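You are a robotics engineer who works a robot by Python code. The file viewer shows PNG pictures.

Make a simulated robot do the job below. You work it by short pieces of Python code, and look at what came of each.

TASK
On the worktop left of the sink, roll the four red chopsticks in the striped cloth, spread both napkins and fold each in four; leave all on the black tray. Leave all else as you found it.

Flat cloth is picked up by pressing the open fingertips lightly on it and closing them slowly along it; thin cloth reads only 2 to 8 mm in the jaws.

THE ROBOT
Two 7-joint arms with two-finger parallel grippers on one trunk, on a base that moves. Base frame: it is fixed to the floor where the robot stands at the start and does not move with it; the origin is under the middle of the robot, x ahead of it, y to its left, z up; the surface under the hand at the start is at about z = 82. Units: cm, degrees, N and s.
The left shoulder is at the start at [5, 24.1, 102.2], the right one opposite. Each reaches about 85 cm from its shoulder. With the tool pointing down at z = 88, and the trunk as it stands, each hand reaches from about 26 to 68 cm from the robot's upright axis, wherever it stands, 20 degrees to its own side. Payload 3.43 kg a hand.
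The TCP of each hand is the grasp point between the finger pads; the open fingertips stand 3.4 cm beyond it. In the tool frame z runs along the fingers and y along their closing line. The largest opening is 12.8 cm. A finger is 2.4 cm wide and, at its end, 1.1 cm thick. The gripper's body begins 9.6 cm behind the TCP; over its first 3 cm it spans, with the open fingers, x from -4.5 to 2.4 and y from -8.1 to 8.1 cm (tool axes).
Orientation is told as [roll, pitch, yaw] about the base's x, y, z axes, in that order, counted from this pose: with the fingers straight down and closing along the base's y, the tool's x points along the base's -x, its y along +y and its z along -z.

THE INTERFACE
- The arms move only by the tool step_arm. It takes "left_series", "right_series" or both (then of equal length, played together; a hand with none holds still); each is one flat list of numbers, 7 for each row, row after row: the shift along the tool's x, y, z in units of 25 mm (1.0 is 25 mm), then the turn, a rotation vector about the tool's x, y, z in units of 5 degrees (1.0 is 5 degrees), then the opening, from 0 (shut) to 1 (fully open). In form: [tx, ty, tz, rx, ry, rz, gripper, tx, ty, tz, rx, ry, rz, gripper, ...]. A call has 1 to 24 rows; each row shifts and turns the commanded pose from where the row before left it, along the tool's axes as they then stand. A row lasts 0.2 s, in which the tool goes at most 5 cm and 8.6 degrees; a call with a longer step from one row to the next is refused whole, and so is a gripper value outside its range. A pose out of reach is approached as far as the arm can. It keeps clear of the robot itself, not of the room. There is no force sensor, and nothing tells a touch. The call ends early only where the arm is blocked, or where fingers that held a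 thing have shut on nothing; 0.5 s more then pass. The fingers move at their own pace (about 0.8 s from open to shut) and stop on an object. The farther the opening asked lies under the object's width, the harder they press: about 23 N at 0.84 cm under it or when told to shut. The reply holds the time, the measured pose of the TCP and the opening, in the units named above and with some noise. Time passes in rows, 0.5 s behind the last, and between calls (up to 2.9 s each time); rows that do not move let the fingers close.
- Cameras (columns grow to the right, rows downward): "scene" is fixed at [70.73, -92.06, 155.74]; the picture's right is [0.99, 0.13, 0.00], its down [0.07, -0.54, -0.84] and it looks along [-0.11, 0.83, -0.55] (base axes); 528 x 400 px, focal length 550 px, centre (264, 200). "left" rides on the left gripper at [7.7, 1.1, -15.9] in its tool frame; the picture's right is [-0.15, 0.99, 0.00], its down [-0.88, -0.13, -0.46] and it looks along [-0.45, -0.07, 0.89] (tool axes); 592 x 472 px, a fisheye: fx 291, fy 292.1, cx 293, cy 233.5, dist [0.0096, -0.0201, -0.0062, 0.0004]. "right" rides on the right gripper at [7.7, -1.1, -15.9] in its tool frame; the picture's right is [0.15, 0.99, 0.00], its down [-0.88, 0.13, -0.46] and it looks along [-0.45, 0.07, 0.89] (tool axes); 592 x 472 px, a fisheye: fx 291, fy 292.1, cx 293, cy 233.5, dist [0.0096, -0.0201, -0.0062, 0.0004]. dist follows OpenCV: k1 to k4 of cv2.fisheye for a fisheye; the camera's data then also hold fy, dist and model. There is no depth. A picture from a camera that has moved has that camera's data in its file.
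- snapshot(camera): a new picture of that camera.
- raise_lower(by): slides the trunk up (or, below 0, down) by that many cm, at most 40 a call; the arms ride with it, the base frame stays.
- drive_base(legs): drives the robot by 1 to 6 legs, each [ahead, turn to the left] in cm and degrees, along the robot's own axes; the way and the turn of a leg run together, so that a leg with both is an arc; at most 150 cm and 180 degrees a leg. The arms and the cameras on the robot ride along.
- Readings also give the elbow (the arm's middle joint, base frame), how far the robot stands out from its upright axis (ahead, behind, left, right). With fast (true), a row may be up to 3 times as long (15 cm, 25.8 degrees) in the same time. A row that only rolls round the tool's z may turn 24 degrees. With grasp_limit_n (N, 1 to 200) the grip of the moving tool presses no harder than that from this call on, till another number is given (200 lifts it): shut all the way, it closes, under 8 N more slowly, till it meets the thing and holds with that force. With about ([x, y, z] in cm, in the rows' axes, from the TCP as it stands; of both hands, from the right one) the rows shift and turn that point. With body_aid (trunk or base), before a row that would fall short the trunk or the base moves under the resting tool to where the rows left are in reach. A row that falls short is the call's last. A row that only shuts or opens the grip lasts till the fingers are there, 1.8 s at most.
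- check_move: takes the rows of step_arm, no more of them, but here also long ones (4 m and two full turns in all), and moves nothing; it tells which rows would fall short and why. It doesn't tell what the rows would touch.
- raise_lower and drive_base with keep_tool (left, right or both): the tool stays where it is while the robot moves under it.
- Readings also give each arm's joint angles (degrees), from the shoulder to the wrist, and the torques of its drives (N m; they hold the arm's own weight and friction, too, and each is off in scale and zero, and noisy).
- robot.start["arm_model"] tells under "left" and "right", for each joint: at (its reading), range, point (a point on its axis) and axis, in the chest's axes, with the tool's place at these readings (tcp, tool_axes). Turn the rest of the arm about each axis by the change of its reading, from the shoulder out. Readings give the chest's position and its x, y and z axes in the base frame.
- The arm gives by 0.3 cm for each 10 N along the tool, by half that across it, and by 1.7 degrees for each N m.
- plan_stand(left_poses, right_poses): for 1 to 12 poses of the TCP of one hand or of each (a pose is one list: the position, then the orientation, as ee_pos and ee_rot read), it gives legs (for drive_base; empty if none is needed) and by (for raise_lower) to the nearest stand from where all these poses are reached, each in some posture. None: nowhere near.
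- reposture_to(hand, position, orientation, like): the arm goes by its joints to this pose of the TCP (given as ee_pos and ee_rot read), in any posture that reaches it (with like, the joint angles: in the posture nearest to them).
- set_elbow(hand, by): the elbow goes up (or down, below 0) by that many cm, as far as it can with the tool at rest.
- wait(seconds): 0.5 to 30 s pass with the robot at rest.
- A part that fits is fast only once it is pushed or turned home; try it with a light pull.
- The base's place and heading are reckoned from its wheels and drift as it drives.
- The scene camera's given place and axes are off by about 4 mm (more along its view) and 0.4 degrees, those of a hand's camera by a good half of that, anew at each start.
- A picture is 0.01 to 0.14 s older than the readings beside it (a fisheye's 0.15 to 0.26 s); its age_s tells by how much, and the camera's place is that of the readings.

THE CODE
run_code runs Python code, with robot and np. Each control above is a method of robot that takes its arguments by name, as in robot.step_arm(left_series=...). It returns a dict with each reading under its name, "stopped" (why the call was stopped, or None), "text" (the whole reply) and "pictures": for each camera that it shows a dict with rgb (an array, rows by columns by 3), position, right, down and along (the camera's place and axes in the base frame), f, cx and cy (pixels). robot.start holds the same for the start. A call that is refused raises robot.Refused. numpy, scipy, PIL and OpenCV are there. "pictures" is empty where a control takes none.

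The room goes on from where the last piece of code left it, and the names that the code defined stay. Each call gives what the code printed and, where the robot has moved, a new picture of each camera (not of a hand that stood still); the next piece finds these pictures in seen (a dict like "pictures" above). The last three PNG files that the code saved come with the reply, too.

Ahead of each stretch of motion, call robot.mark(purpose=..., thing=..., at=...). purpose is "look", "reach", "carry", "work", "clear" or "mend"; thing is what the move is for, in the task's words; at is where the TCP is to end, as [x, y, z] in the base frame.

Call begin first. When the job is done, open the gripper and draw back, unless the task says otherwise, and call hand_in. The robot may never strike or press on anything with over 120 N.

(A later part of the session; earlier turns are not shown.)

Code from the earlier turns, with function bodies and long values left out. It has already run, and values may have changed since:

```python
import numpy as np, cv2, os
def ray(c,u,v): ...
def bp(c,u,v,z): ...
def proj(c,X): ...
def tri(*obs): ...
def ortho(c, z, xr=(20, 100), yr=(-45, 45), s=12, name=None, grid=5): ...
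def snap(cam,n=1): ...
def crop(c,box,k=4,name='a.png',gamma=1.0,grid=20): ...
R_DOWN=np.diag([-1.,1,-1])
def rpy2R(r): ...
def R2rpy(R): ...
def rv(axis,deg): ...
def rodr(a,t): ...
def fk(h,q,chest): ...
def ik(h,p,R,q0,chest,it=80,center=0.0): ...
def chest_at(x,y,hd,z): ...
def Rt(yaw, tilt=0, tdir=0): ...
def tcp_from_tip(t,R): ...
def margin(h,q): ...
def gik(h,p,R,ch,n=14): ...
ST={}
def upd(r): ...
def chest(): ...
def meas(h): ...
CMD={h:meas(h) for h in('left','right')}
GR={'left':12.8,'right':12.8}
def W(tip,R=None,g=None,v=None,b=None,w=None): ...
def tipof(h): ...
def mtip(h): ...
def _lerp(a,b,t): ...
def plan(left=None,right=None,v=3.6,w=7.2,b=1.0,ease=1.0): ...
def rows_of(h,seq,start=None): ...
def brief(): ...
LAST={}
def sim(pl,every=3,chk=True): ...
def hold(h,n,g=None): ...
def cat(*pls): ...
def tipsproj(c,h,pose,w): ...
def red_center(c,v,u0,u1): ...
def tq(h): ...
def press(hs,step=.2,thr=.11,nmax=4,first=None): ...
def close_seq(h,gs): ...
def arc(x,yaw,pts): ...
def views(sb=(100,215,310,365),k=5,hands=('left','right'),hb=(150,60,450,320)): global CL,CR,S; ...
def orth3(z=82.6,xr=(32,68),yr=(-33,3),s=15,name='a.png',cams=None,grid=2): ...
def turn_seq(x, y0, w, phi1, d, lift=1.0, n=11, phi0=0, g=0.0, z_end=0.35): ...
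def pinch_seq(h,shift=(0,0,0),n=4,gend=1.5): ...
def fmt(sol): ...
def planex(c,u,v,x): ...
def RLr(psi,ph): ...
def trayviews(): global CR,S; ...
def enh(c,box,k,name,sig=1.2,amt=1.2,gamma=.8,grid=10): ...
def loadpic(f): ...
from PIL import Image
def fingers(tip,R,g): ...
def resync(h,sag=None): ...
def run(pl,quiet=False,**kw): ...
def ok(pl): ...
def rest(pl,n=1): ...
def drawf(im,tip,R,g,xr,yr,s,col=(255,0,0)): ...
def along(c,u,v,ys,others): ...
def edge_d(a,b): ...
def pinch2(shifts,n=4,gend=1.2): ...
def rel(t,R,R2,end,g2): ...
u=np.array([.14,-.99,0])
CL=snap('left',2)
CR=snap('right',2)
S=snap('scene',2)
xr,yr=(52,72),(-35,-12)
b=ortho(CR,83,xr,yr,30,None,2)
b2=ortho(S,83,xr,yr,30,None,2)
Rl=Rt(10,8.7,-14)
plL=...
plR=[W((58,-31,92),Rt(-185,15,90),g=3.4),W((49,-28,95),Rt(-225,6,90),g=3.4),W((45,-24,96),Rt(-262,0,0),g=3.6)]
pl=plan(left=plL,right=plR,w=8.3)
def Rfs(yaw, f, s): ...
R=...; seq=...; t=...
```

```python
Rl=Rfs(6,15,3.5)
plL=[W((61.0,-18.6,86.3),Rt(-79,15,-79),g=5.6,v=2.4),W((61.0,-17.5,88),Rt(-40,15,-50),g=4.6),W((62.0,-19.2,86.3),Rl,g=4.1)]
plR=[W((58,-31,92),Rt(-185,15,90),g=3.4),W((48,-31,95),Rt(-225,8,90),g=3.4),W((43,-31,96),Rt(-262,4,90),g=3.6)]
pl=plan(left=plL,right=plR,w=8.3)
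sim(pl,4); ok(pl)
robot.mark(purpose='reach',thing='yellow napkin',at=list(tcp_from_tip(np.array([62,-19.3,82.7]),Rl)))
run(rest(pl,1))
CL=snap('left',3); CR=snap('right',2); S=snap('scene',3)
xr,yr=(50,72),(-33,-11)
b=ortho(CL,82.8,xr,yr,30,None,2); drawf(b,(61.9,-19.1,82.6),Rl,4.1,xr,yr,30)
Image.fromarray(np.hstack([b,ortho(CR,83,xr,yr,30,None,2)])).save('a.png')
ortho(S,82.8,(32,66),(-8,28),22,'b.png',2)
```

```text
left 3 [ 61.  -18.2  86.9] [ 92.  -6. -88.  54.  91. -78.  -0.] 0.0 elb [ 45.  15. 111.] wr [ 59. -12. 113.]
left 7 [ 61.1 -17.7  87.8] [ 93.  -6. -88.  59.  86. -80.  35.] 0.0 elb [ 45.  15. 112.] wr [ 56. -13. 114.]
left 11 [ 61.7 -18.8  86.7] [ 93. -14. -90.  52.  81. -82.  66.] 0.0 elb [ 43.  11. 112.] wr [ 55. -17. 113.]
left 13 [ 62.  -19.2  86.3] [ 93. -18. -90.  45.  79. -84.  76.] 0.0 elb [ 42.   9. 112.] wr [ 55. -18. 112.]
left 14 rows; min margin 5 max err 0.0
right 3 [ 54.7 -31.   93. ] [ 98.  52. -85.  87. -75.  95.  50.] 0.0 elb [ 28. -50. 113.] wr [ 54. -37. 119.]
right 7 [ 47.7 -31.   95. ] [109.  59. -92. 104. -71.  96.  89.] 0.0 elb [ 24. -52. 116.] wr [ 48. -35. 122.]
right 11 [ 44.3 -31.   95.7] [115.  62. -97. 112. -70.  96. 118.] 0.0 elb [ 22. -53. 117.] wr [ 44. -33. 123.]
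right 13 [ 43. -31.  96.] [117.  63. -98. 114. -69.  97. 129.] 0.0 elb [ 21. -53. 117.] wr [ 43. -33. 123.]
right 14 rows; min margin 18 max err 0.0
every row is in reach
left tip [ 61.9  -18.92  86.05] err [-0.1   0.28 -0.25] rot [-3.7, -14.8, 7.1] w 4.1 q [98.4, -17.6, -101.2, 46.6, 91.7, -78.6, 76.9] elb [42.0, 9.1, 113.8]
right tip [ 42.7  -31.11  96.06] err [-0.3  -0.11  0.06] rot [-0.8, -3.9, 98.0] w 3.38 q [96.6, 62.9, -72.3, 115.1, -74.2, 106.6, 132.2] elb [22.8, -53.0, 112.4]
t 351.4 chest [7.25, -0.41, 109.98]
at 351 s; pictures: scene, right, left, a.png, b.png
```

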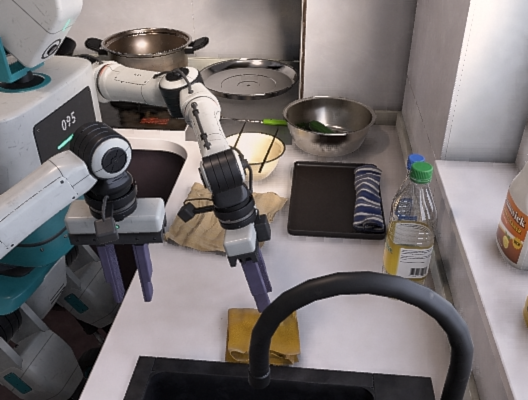

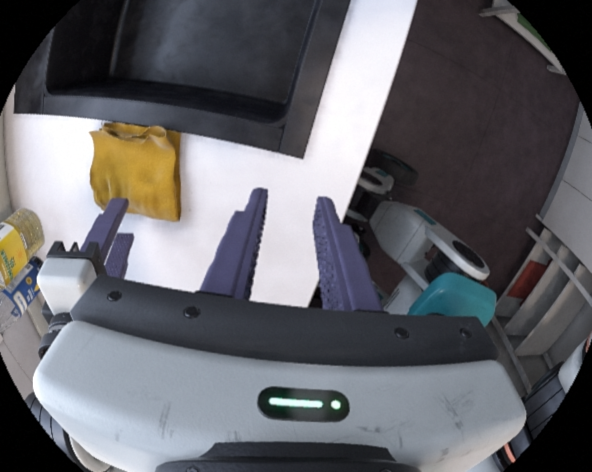

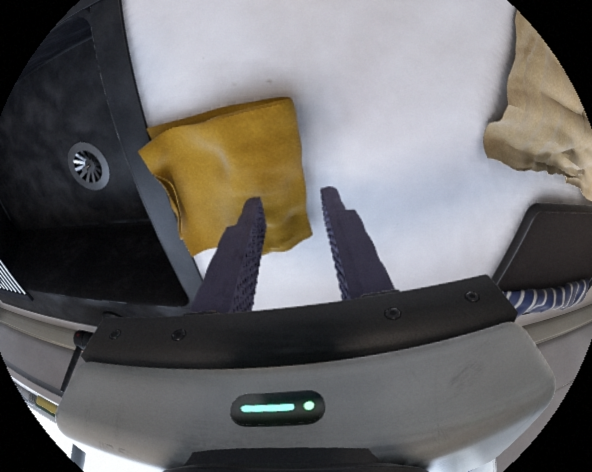

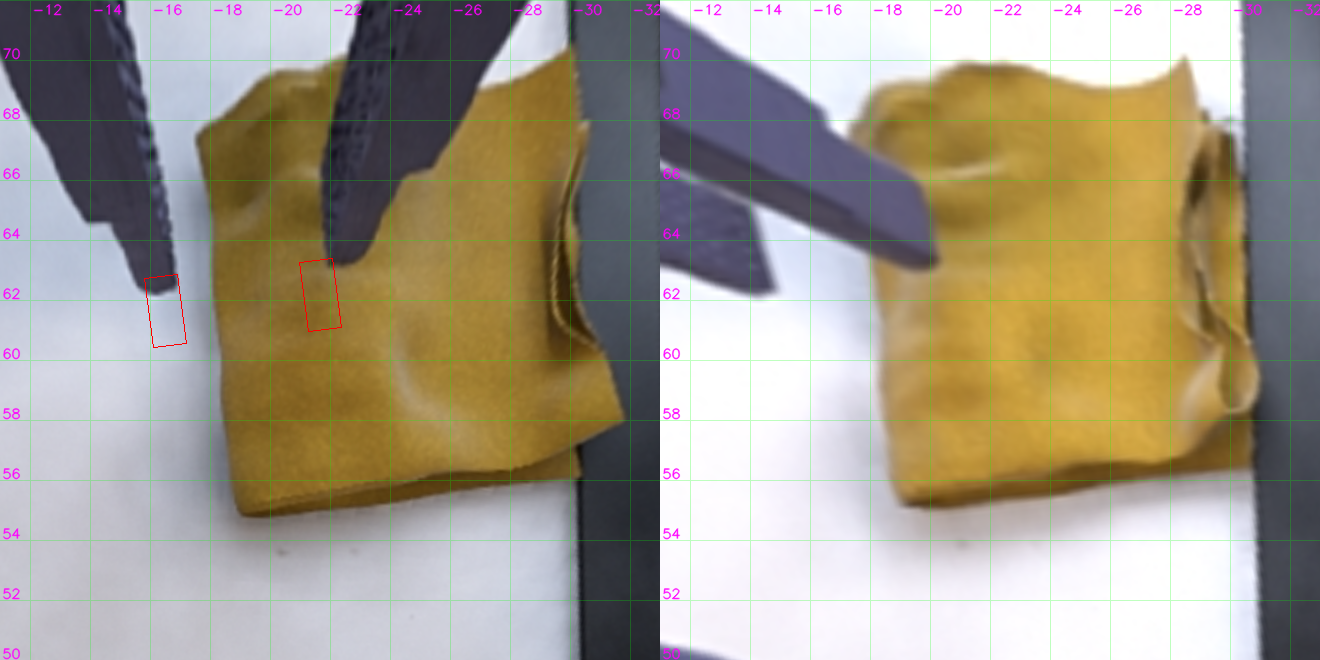

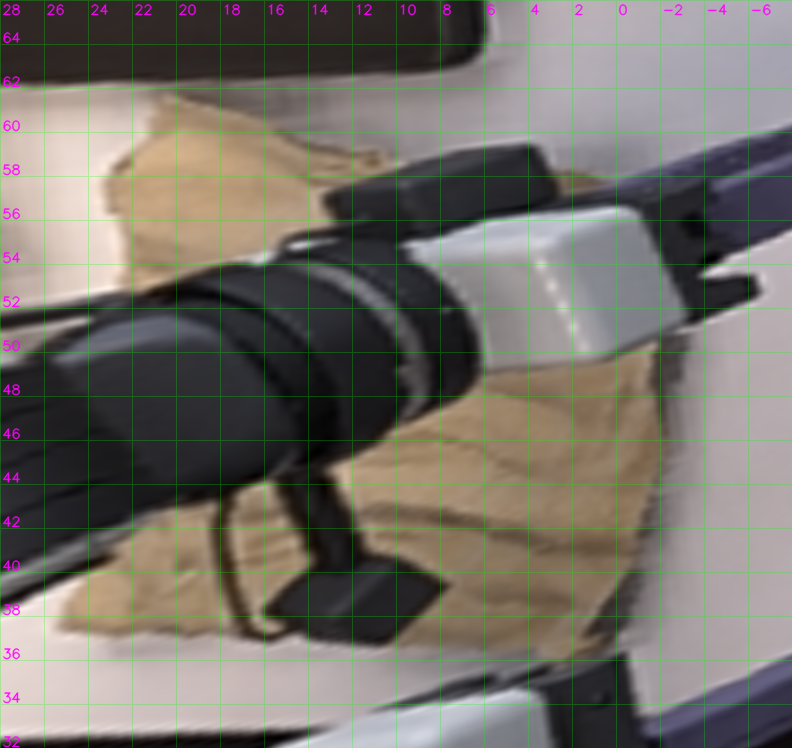

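```python
pl=plan(left=[W((62.0,-19.45,83.7),v=1.8),W((62.0,-19.45,82.72),v=.7)])
run(rest(ok(pl),1))
CL=snap('left',1); im=[enh(CL,(150,80,380,300),3,None,grid=20)]
run(pinch2({'left':(.18,-1.7,-.05)},n=5),grasp_limit_n=15)
CL=snap('left',1); CR=snap('right',2)
im.append(enh(CL,(150,80,380,300),3,None,grid=20))
Image.fromarray(np.hstack(im)).save('a.png')
enh(CR,(70,100,210,250),6,'b.png',grid=20)
```

```text
left tip [ 61.91 -19.19  82.53] err [-0.09  0.26 -0.19] rot [-3.8, -14.8, 7.1] w 4.1 q [91.1, -17.8, -96.6, 45.8, 81.9, -78.7, 77.4] elb [42.2, 9.0, 110.6]
right tip [ 42.7  -31.12  96.05] err [-0.3  -0.12  0.05] rot [-0.8, -3.9, 98.1] w 3.38 q [96.2, 63.1, -72.5, 115.3, -74.5, 106.3, 132.0] elb [22.8, -53.1, 112.6]
t 352.7 chest [7.25, -0.41, 110.26]
STOPPED None | ["left hand out of reach, approached as far as the arm can: row 6 (row 6: the arm would meet the robot's body; short by 0.3 cm and 0.0 degrees)"]
left tip [ 61.87 -19.27  82.63] err [ 0.    0.33 -0.28] rot [-3.8, -15.0, 7.1] w 0.26 q [91.1, -17.9, -96.5, 45.8, 81.8, -78.7, 77.5] elb [42.2, 8.9, 110.6]
right tip [ 42.69 -31.1   96.08] err [-0.31 -0.1   0.08] rot [-0.8, -3.9, 98.1] w 3.38 q [96.2, 63.0, -72.5, 115.3, -74.5, 106.2, 132.0] elb [22.8, -53.1, 112.6]
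t 354.5 chest [7.23, -0.41, 110.27]
Traceback (most recent call last):
  File "code159", line 4, in <module>
    run(pinch2({'left':(.18,-1.7,-.05)},n=5),grasp_limit_n=15)
    ~~~^^^^^^^^^^^^^^^^^^^^^^^^^^^^^^^^^^^^^^^^^^^^^^^^^^^^^^^
  File "code99", line 15, in run
    brief(); raise RuntimeError('stopped')
             ^^^^^^^^^^^^^^^^^^^^^^^^^^^^^
RuntimeError: stopped
at 355 s; pictures: scene, left
```

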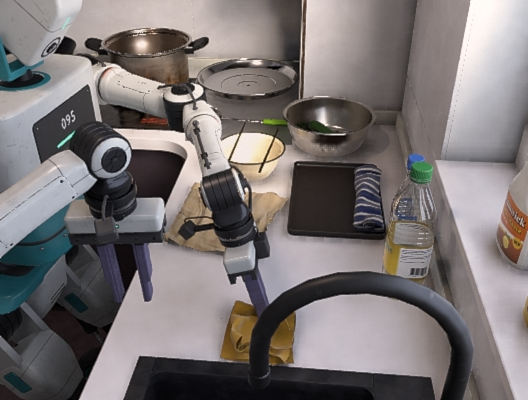

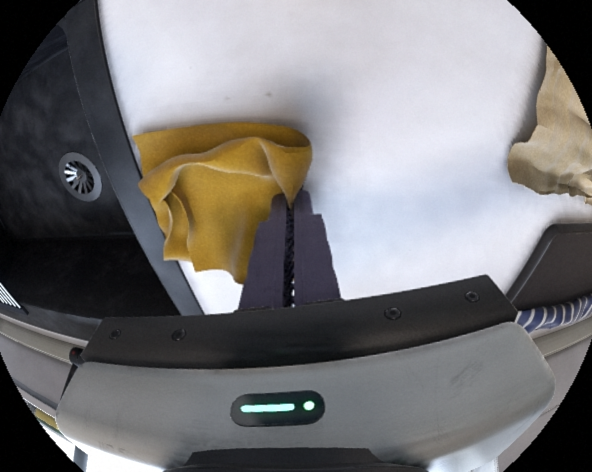

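```python
print(LAST['r']['text'][:600])
CL=snap('left',4); CR=snap('right',4); S=snap('scene',4)
enh(CL,(120,105,340,300),5,'a.png',grid=20,gamma=.7)
enh(CR,(70,100,210,250),7,'b.png',grid=20)
enh(S,(205,285,315,380),9,'c.png',grid=20)
```

```text
time_s: 354.5
left_ee_pos: [60.97, -19.15, 85.91]
left_ee_rot: [-3.8, -15.0, 7.1]
left_grip_width: 0.26
left_joint angles: [91.1, -17.9, -96.5, 45.8, 81.8, -78.7, 77.5]
left_joint torques: [14.1, 1.16, 4.59, -0.08, -0.18, 0.02, 0.14]
left_elbow: [42.2, 8.9, 110.6]
left hand out of reach, approached as far as the arm can: row 6 (row 6: the arm would meet the robot's body; short by 0.3 cm and 0.0 degrees)
right_ee_pos: [42.68, -31.34, 99.47]
right_ee_rot: [-0.8, -3.9, 98.1]
right_grip_width: 3.38
right_joint angles: [96.2, 63.0, -72.5, 115.3, -74.5, 106.2, 132.0]
right_joint torques: [11.71, -1.
at 355 s; pictures: a.png, b.png, c.png
```

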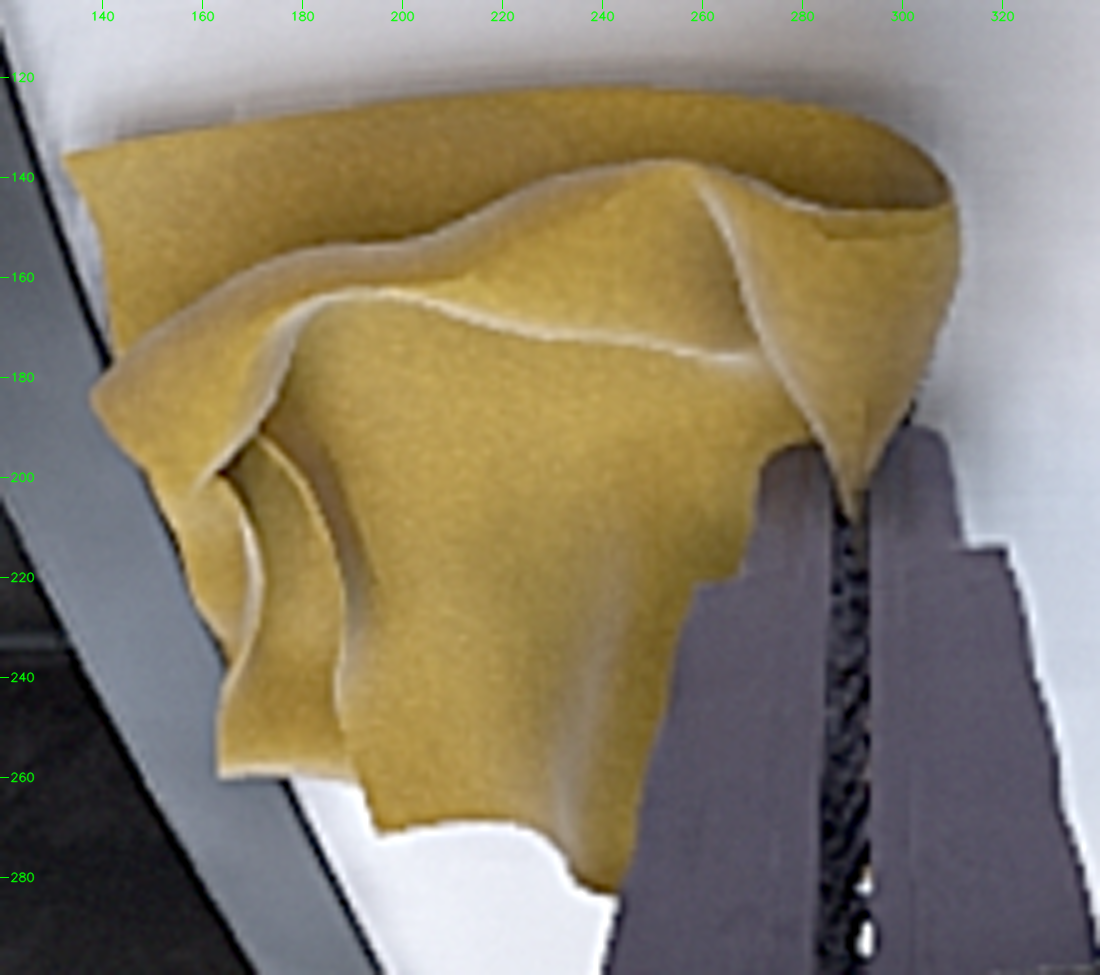

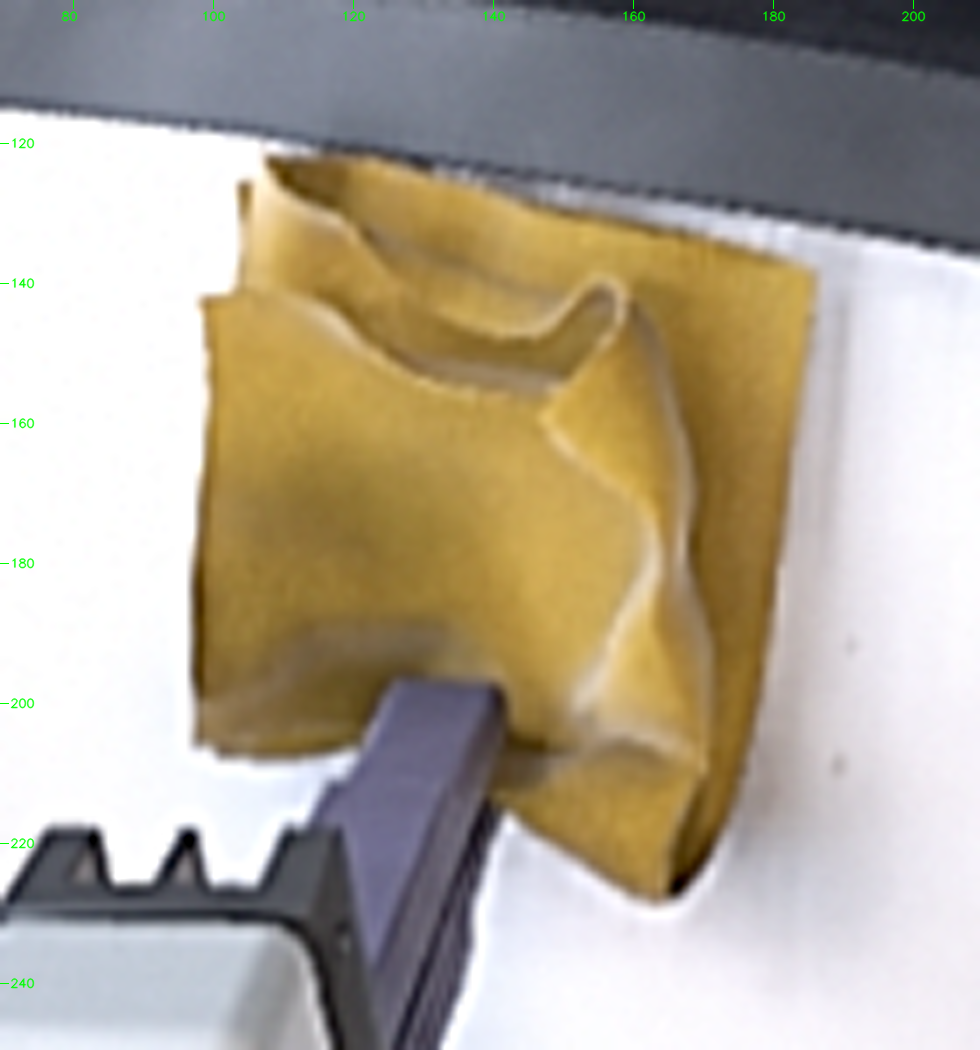

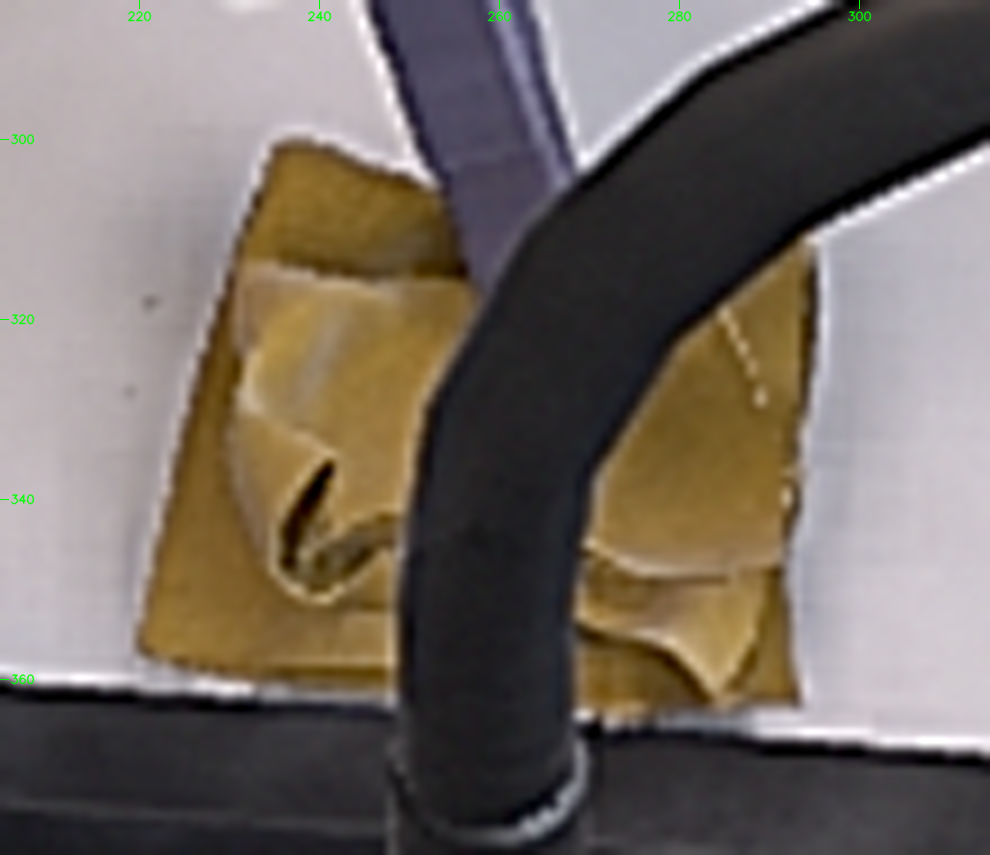

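```python
enh(S,(270,85,400,250),6,'a.png',grid=10)
for z in(90,91,92,93):
    print(z,[bp(S,u,v,z).round(1) for u,v in((283.5,113),(375,115),(328,134.5),(330,96.5))])
print([bp(S,u,v,84).round(1) for u,v in((294,161),(288,232),(385,236),(379,164))])
print([bp(S,u,v,83.5).round(1) for u,v in((354,170),(353,225))])
```

```text
90 [array([57.2, 54.9, 90. ]), array([83.5, 56.9, 90. ]), array([70.5, 42.5, 90. ]), array([70.2, 69.1, 90. ])]
91 [array([57.4, 52.6, 91. ]), array([83.3, 54.6, 91. ]), array([70.5, 40.4, 91. ]), array([70.2, 66.6, 91. ])]
92 [array([57.6, 50.4, 92. ]), array([83.1, 52.4, 92. ]), array([70.5, 38.4, 92. ]), array([70.2, 64.2, 92. ])]
93 [array([57.8, 48.2, 93. ]), array([82.9, 50.1, 93. ]), array([70.5, 36.3, 93. ]), array([70.2, 61.7, 93. ])]
[array([61.9, 37.5, 84. ]), array([63.3,  5.3, 84. ]), array([84.4,  6.5, 84. ]), array([84.5, 38.8, 84. ])]
[array([77.9, 35.6, 83.5]), array([77.5, 10.5, 83.5])]
at 355 s; pictures: a.png
```

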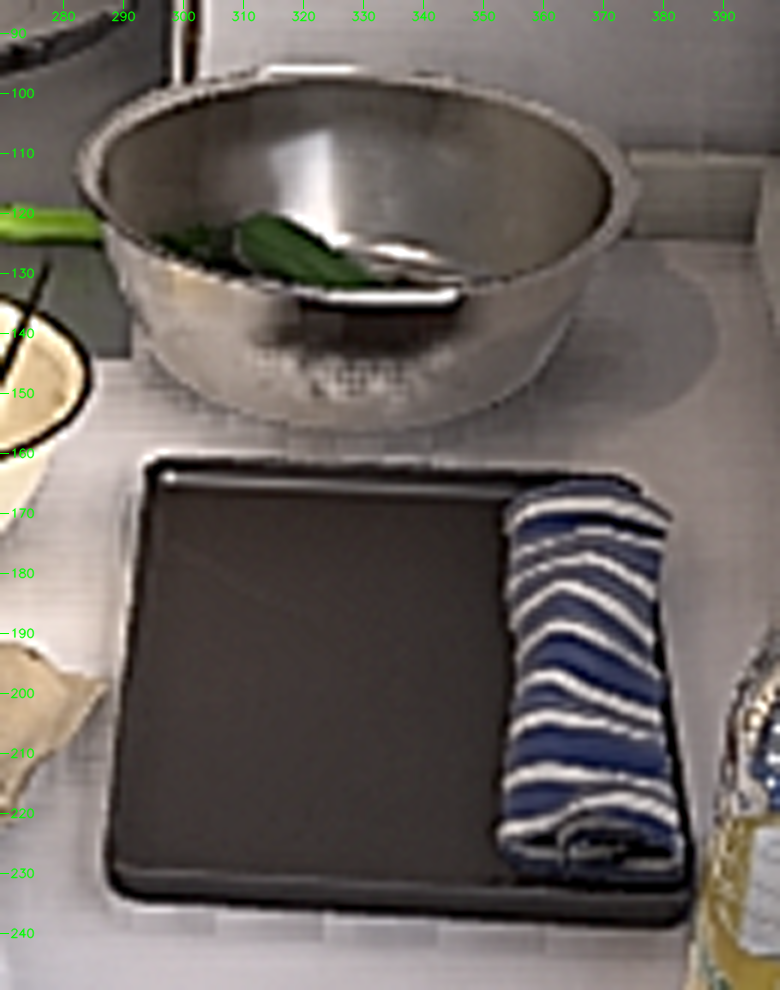

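```python
GR['left']=0.0
pl=plan(left=[W((63.5,-16.5,85.2),Rfs(5,15,9),v=1.8),W((70.3,-9,86.6),Rfs(3,15,22),v=2.6),W((71.3,3,87.6),Rfs(1,15,27),v=3),W((71.3,15,87.6),Rfs(1,15,22),v=3),W((71.3,23,87.0),Rfs(1,15,12),v=2.6)])
sim(pl,4); ok(pl)
robot.mark(purpose='carry',thing='yellow napkin',at=list(tcp_from_tip(np.array([71.3,33,83.1]),Rfs(1,15,-6))))
run(rest(pl,1),grasp_limit_n=15)
CL=snap('left',3); S=snap('scene',3)
enh(CL,(100,60,520,320),3,'a.png',grid=20,gamma=.7)
enh(S,(270,130,400,250),7,'b.png',grid=10)
```

```text
left 3 [ 65.2 -14.7  85.5] [ 90.  -1. -89.  62.  78. -76.  76.] 0.0 elb [ 45.  18. 110.] wr [ 58. -10. 111.]
left 7 [70.5 -6.6 86.8] [ 85.  17. -81.  70.  81. -69.  63.] 0.0 elb [ 45.  27. 108.] wr [ 63.   3. 111.]
left 11 [71.3  5.  87.6] [ 81.  35. -75.  78.  87. -69.  51.] 0.0 elb [ 42.  37. 107.] wr [ 64.  16. 111.]
left 15 [71.3 16.6 87.5] [ 82.  46. -74.  79.  88. -75.  40.] 0.0 elb [ 39.  42. 108.] wr [ 64.  25. 112.]
left 18 [71.3 23.  87. ] [ 84.  49. -76.  78.  85. -79.  36.] 0.0 elb [ 38.  43. 108.] wr [ 64.  28. 113.]
left 19 rows; min margin 7 max err 0.0
every row is in reach
left tip [71.38 23.4  86.58] err [ 0.08  0.4  -0.42] rot [-12.2, -14.4, 4.0] w 0.26 q [90.0, 49.7, -86.4, 77.1, 90.5, -74.8, 35.3] elb [38.2, 43.2, 110.3]
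right tip [ 42.71 -31.12  96.06] err [-0.29 -0.12  0.06] rot [-0.8, -3.9, 98.1] w 3.38 q [96.3, 63.0, -72.4, 115.2, -74.4, 106.4, 132.0] elb [22.8, -53.1, 112.5]
t 359.0 chest [7.25, -0.43, 110.19]
at 359 s; pictures: scene, left, a.png, b.png
```

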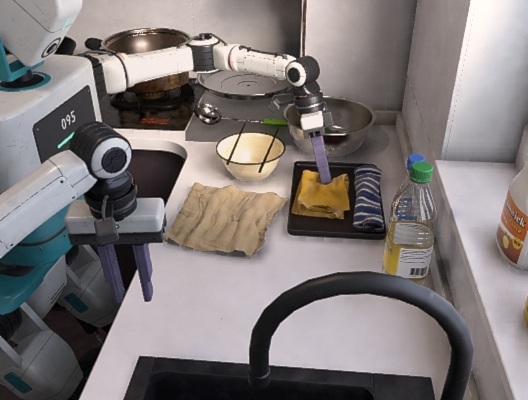

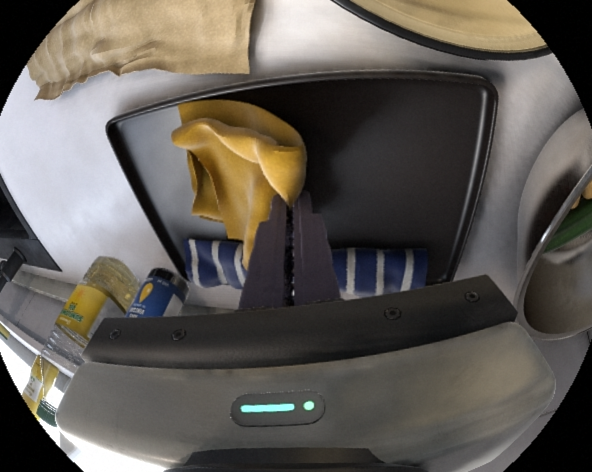

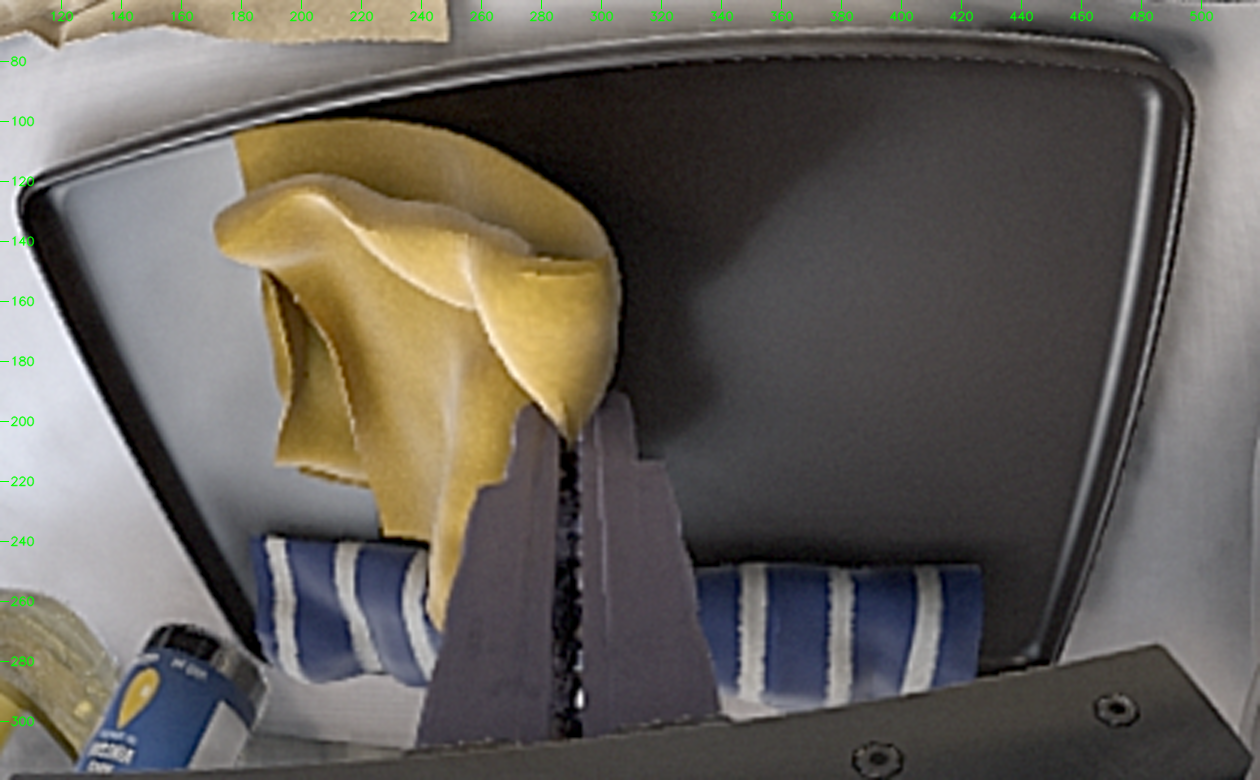

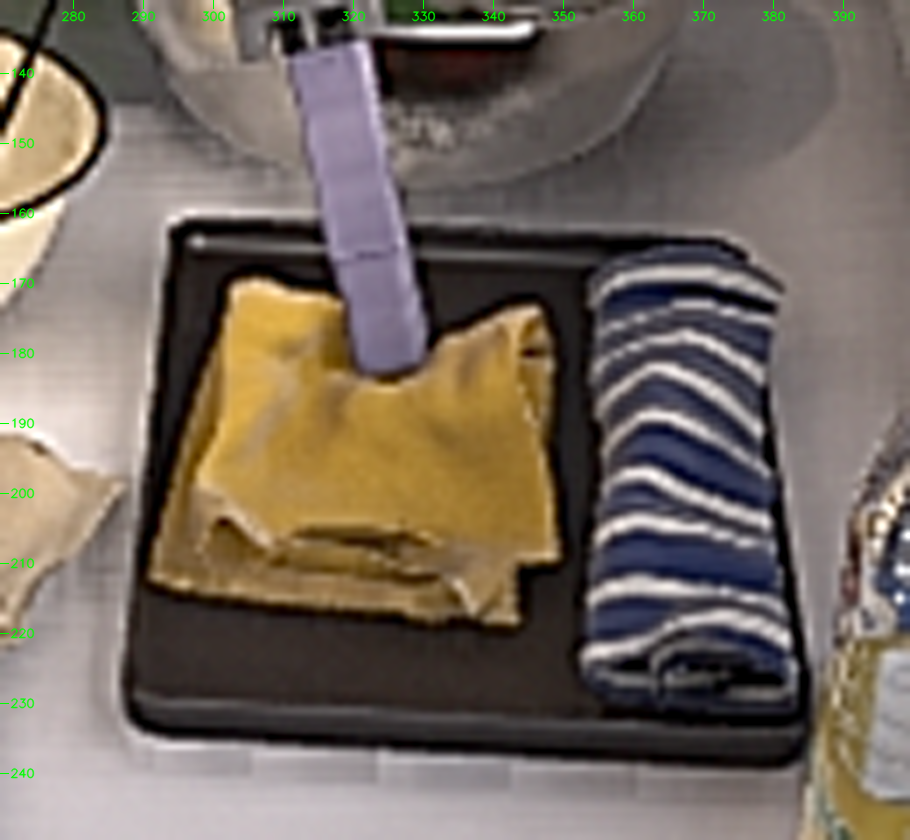

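```python
im=enh(CL,(470,120,592,360),4,None,grid=20)
th=np.linspace(0,2*np.pi,200)
for z,cx,cy,r,col in((91,70.3,53.5,13.0,(255,0,0)),(92,70.3,51.3,12.85,(0,255,0)),(93,70.3,49,12.6,(0,128,255))):
    P=np.stack([cx+.5+r*np.cos(th),cy+r*np.sin(th),np.full_like(th,z)],1)
    uv=(proj(CL,P)-[470,120]+.5)*4
    cv2.polylines(im,[uv.astype(np.int32)],False,col,1)
Image.fromarray(im).save('a.png')
Rl=Rfs(3,15,-6)
pl=plan(left=[W((71.8,29.5,85.4),Rfs(2,15,1),v=2.2),W((72.0,32.7,84.2),Rl,v=1.6),W((72.0,32.8,83.68),v=.7)])
sim(pl,3)
```

```text
left 2 [71.7 28.3 85.7] [ 90.  50. -87.  76.  83. -79.  34.] 0.0 elb [ 38.  43. 110.] wr [ 65.  29. 112.]
left 5 [72.  32.7 84. ] [ 89.  50. -89.  74.  76. -81.  34.] 0.0 elb [ 38.  43. 110.] wr [ 65.  30. 110.]
left 6 [72.  32.8 83.7] [ 88.  50. -88.  74.  76. -81.  34.] 0.0 elb [ 38.  43. 110.] wr [ 65.  30. 110.]
left 7 rows; min margin 34 max err 0.0
every row is in reach
at 359 s; pictures: scene, a.png
```

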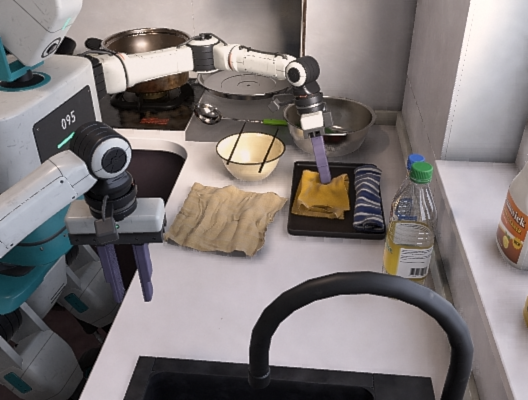

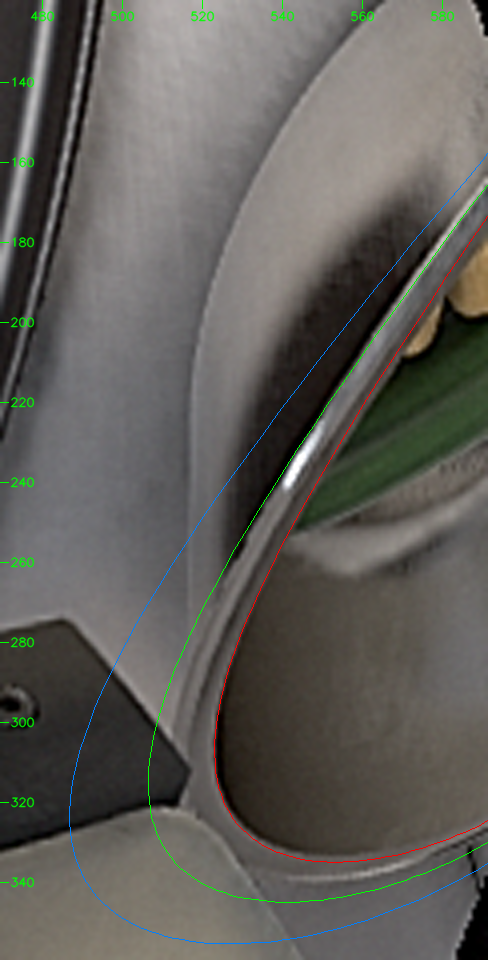

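```python
run(rest(pl,1))
CL=snap('left',1); im=[enh(CL,(130,80,400,300),3,None,grid=20,gamma=.7)]
t=tipof('left')
pl={'left':[(t+[0,-.05*i,.05*i],Rl,g) for i,g in enumerate((1.2,2.0,2.8,3.6,4.2),1)]}
run(rest(pl,1))
CL=snap('left',2); S=snap('scene',3)
im.append(enh(CL,(130,80,400,300),3,None,grid=20,gamma=.7))
Image.fromarray(np.hstack(im)).save('a.png')
enh(S,(270,130,400,250),7,'b.png',grid=10)
```

```text
left tip [72.12 33.17 83.23] err [ 0.12  0.37 -0.45] rot [6.2, -14.6, 1.1] w 0.26 q [91.8, 49.4, -94.5, 73.3, 79.0, -78.1, 33.0] elb [38.3, 43.1, 110.5]
right tip [ 42.7  -31.11  96.08] err [-0.3  -0.11  0.08] rot [-0.8, -3.9, 98.1] w 3.38 q [96.5, 62.9, -72.3, 115.1, -74.3, 106.6, 132.1] elb [22.8, -53.0, 112.4]
t 360.7 chest [7.24, -0.42, 110.03]
left tip [72.12 32.94 83.42] err [ 0.12  0.39 -0.51] rot [6.2, -14.6, 1.1] w 4.23 q [91.9, 49.2, -94.4, 73.4, 79.0, -78.4, 33.3] elb [38.4, 43.0, 110.6]
right tip [ 42.7  -31.11  96.07] err [-0.3  -0.11  0.07] rot [-0.8, -3.9, 98.1] w 3.38 q [96.5, 62.9, -72.3, 115.1, -74.3, 106.6, 132.1] elb [22.8, -53.0, 112.4]
t 367.8 chest [7.25, -0.42, 110.02]
at 368 s; pictures: scene, left, a.png, b.png
```

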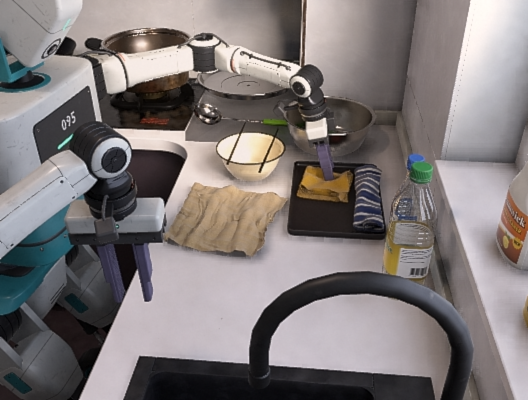

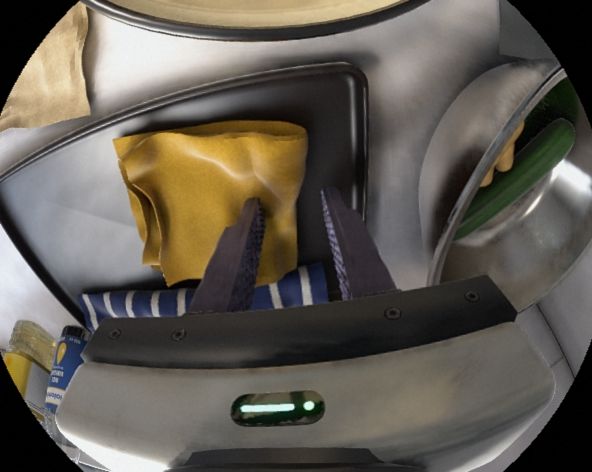

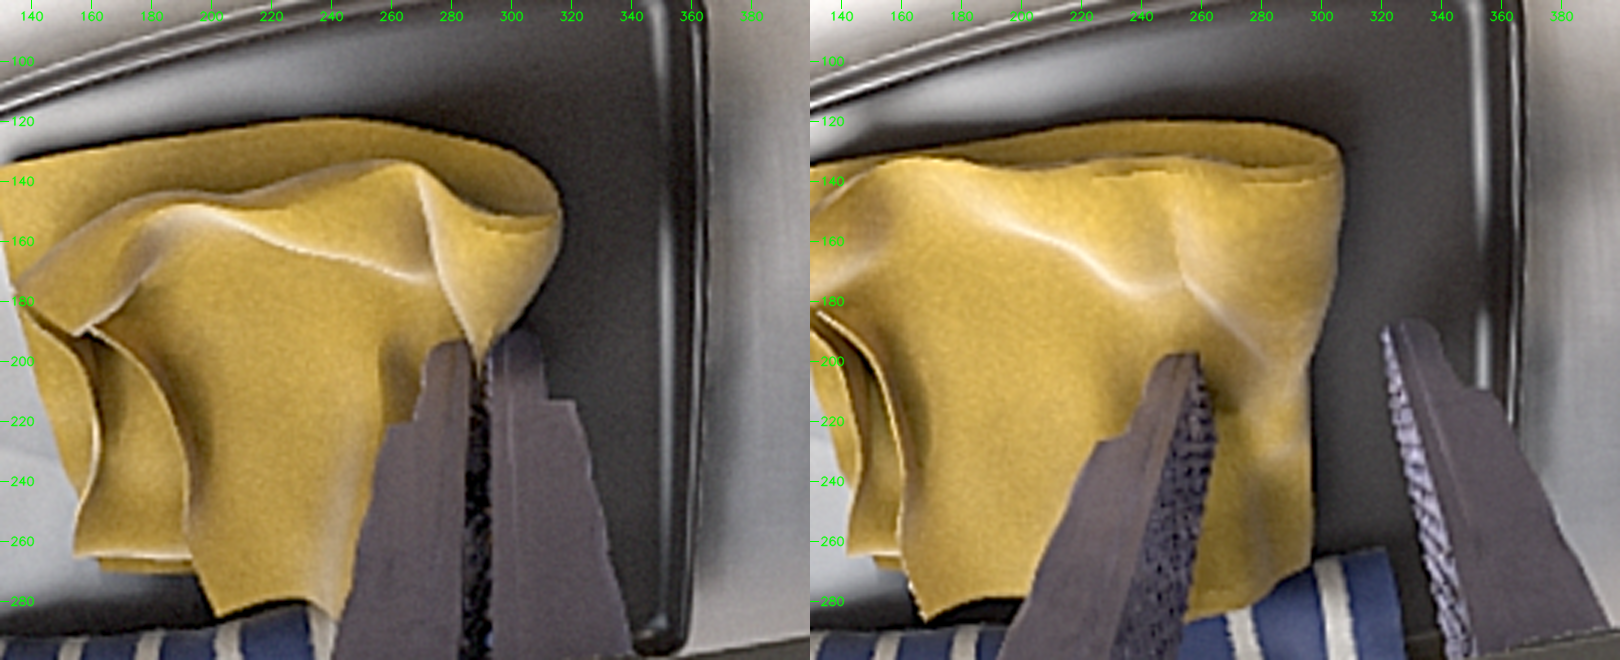

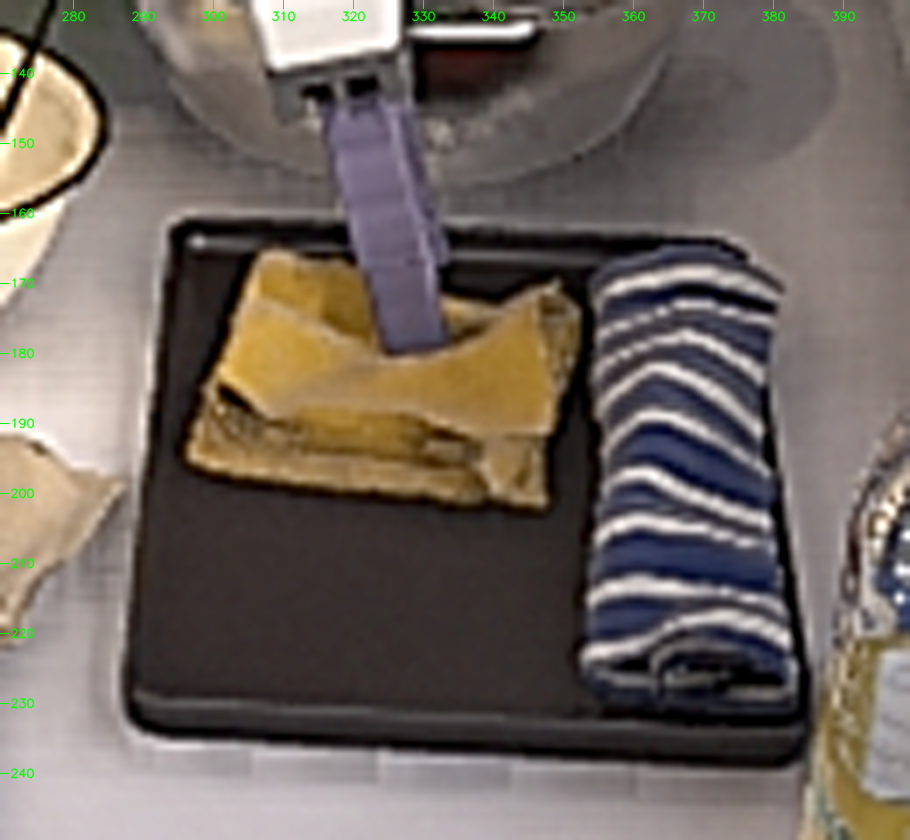

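```python
Rl=Rfs(1,6,0)
pl=plan(left=[W((71.7,32.4,86.5),Rfs(3,14,-6),g=4.4,v=2),W((68.0,27.3,88.5),Rl,g=8.0)])
robot.mark(purpose='work',thing='yellow napkin',at=list(tcp_from_tip(np.array([67.5,27.3,83.3]),Rl)))
run(rest(ok(pl),2))
CL=snap('left',3); S=snap('scene',3)
xr,yr=(60,82),(16,40)
Image.fromarray(np.hstack([ortho(CL,83.2,xr,yr,30,None,2),ortho(S,83.2,xr,yr,30,None,2)])).save('a.png')
enh(S,(270,130,400,250),7,'b.png',grid=10)
```

```text
left tip [68.06 27.7  88.1 ] err [ 0.06  0.4  -0.4 ] rot [0.3, -6.0, 1.2] w 7.99 q [95.3, 46.9, -89.4, 74.2, 88.7, -90.4, 34.0] elb [39.1, 42.1, 112.1]
right tip [ 42.71 -31.11  96.07] err [-0.29 -0.11  0.07] rot [-0.8, -3.9, 98.1] w 3.38 q [96.5, 62.9, -72.3, 115.1, -74.3, 106.6, 132.1] elb [22.8, -53.0, 112.4]
t 369.3 chest [7.25, -0.42, 110.02]
at 369 s; pictures: scene, left, a.png, b.png
```

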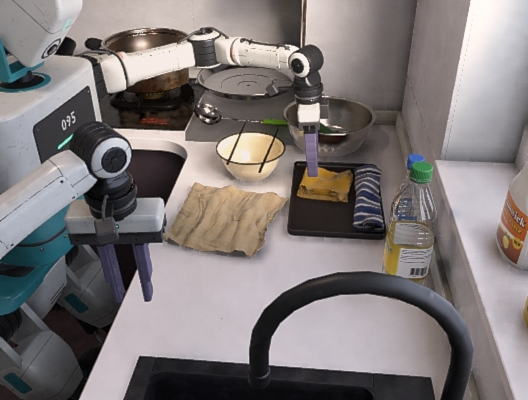

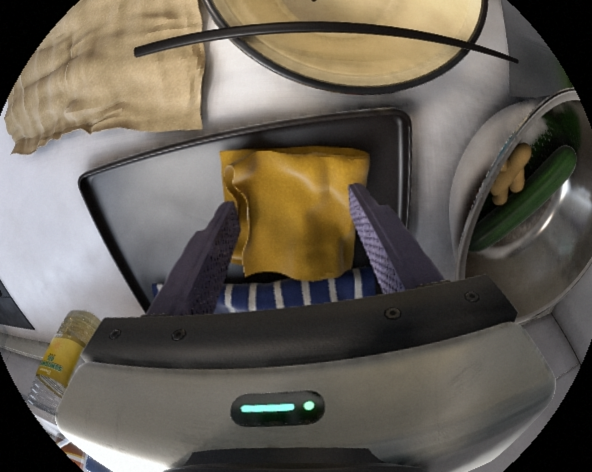

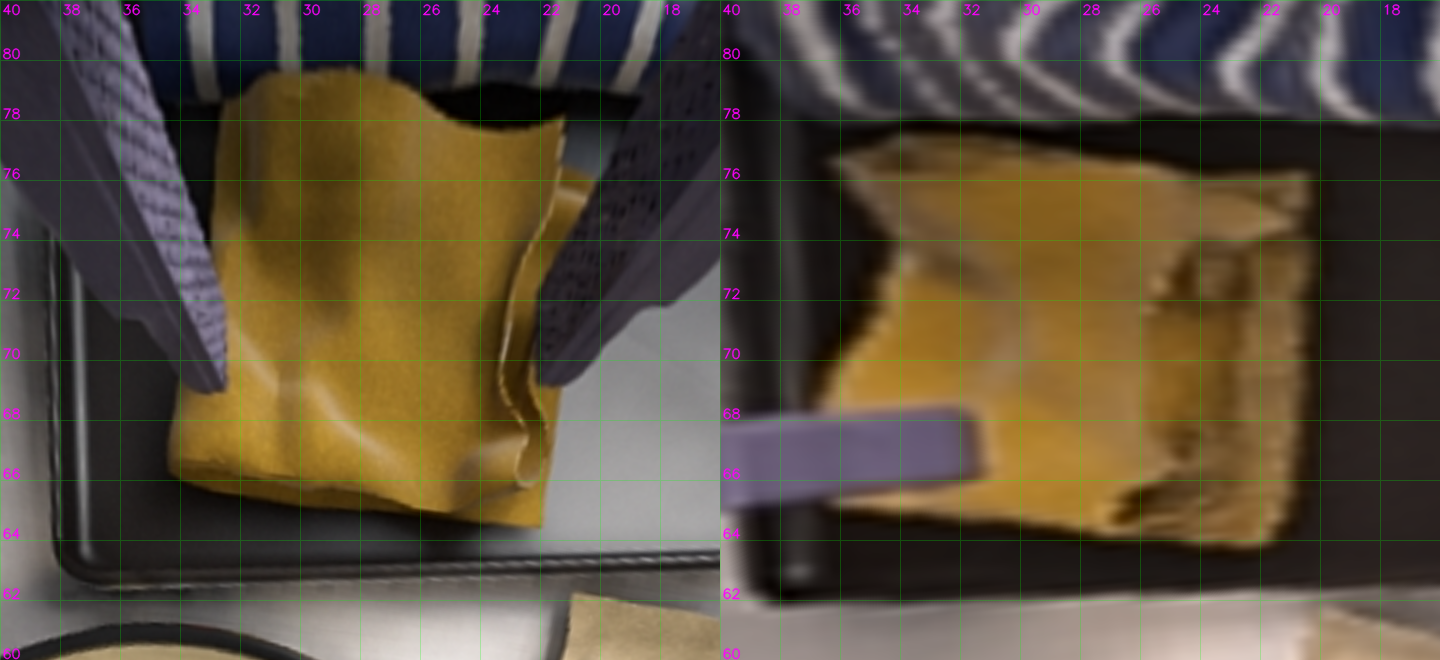

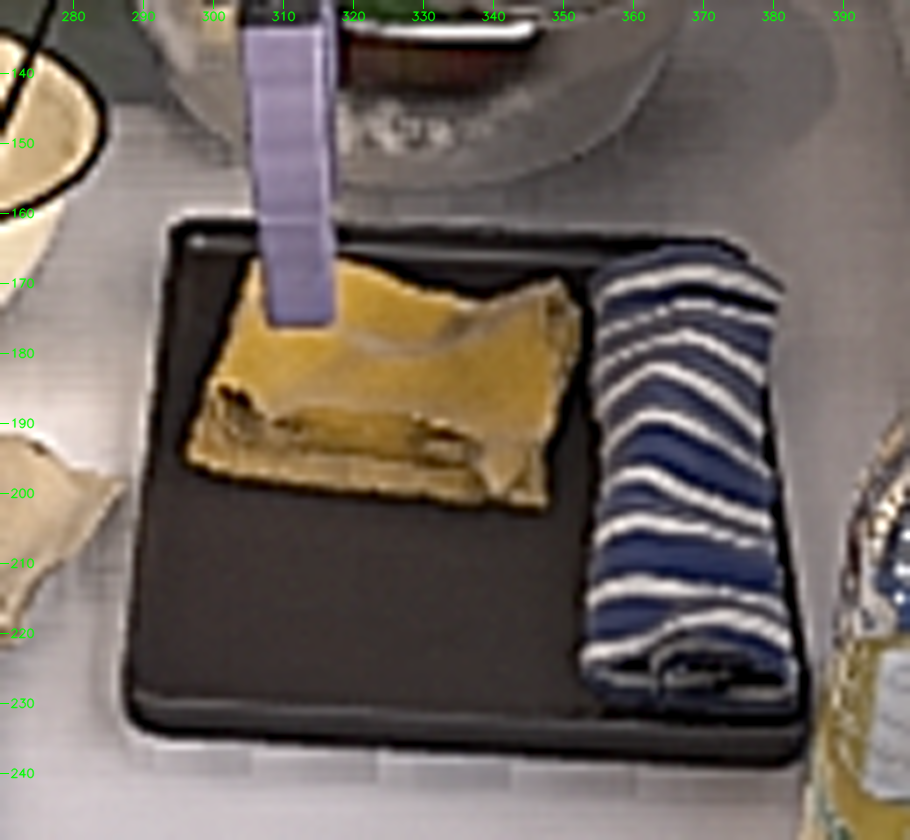

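```python
Rl=Rfs(-4,5,0)
def pat(h,x,y,zc,g0,g1,R,up=4.0,first=True):
    return [W((x,y,zc+up),R,g=g0,v=3.2),W((x,y,zc+.8),g=(g0+2*g1)/3,v=1.8),W((x,y,zc),g=g1,v=.7,b=0)]
pl=rest(plan(left=pat('left',67.3,27.9,83.28,7.9,8.8,Rl)),1)
run(ok(pl),quiet=True); print(mtip('left'),mtip('left')-tipof('left'))
CL=snap('left',1); im=[enh(CL,(150,100,430,320),3,None,grid=20,gamma=.7)]
pl=rest(plan(left=[W((67.5,27.9,86.8),v=2.4)]+pat('left',75.0,26.7,83.28,8.2,8.8,Rfs(-4,7,0))),1)
run(ok(pl),quiet=True); print(mtip('left'),mtip('left')-tipof('left'))
CL=snap('left',1); im.append(enh(CL,(150,100,430,320),3,None,grid=20,gamma=.7))
Image.fromarray(np.hstack(im)).save('a.png')
S=snap('scene',4)
ortho(S,82.8,(32,66),(-8,28),22,'b.png',2)
```

```text
[67.42 28.33 82.99] [ 0.12  0.43 -0.29]
[75.06 27.06 83.  ] [ 0.06  0.36 -0.28]
at 373 s; pictures: scene, left, a.png, b.png
```

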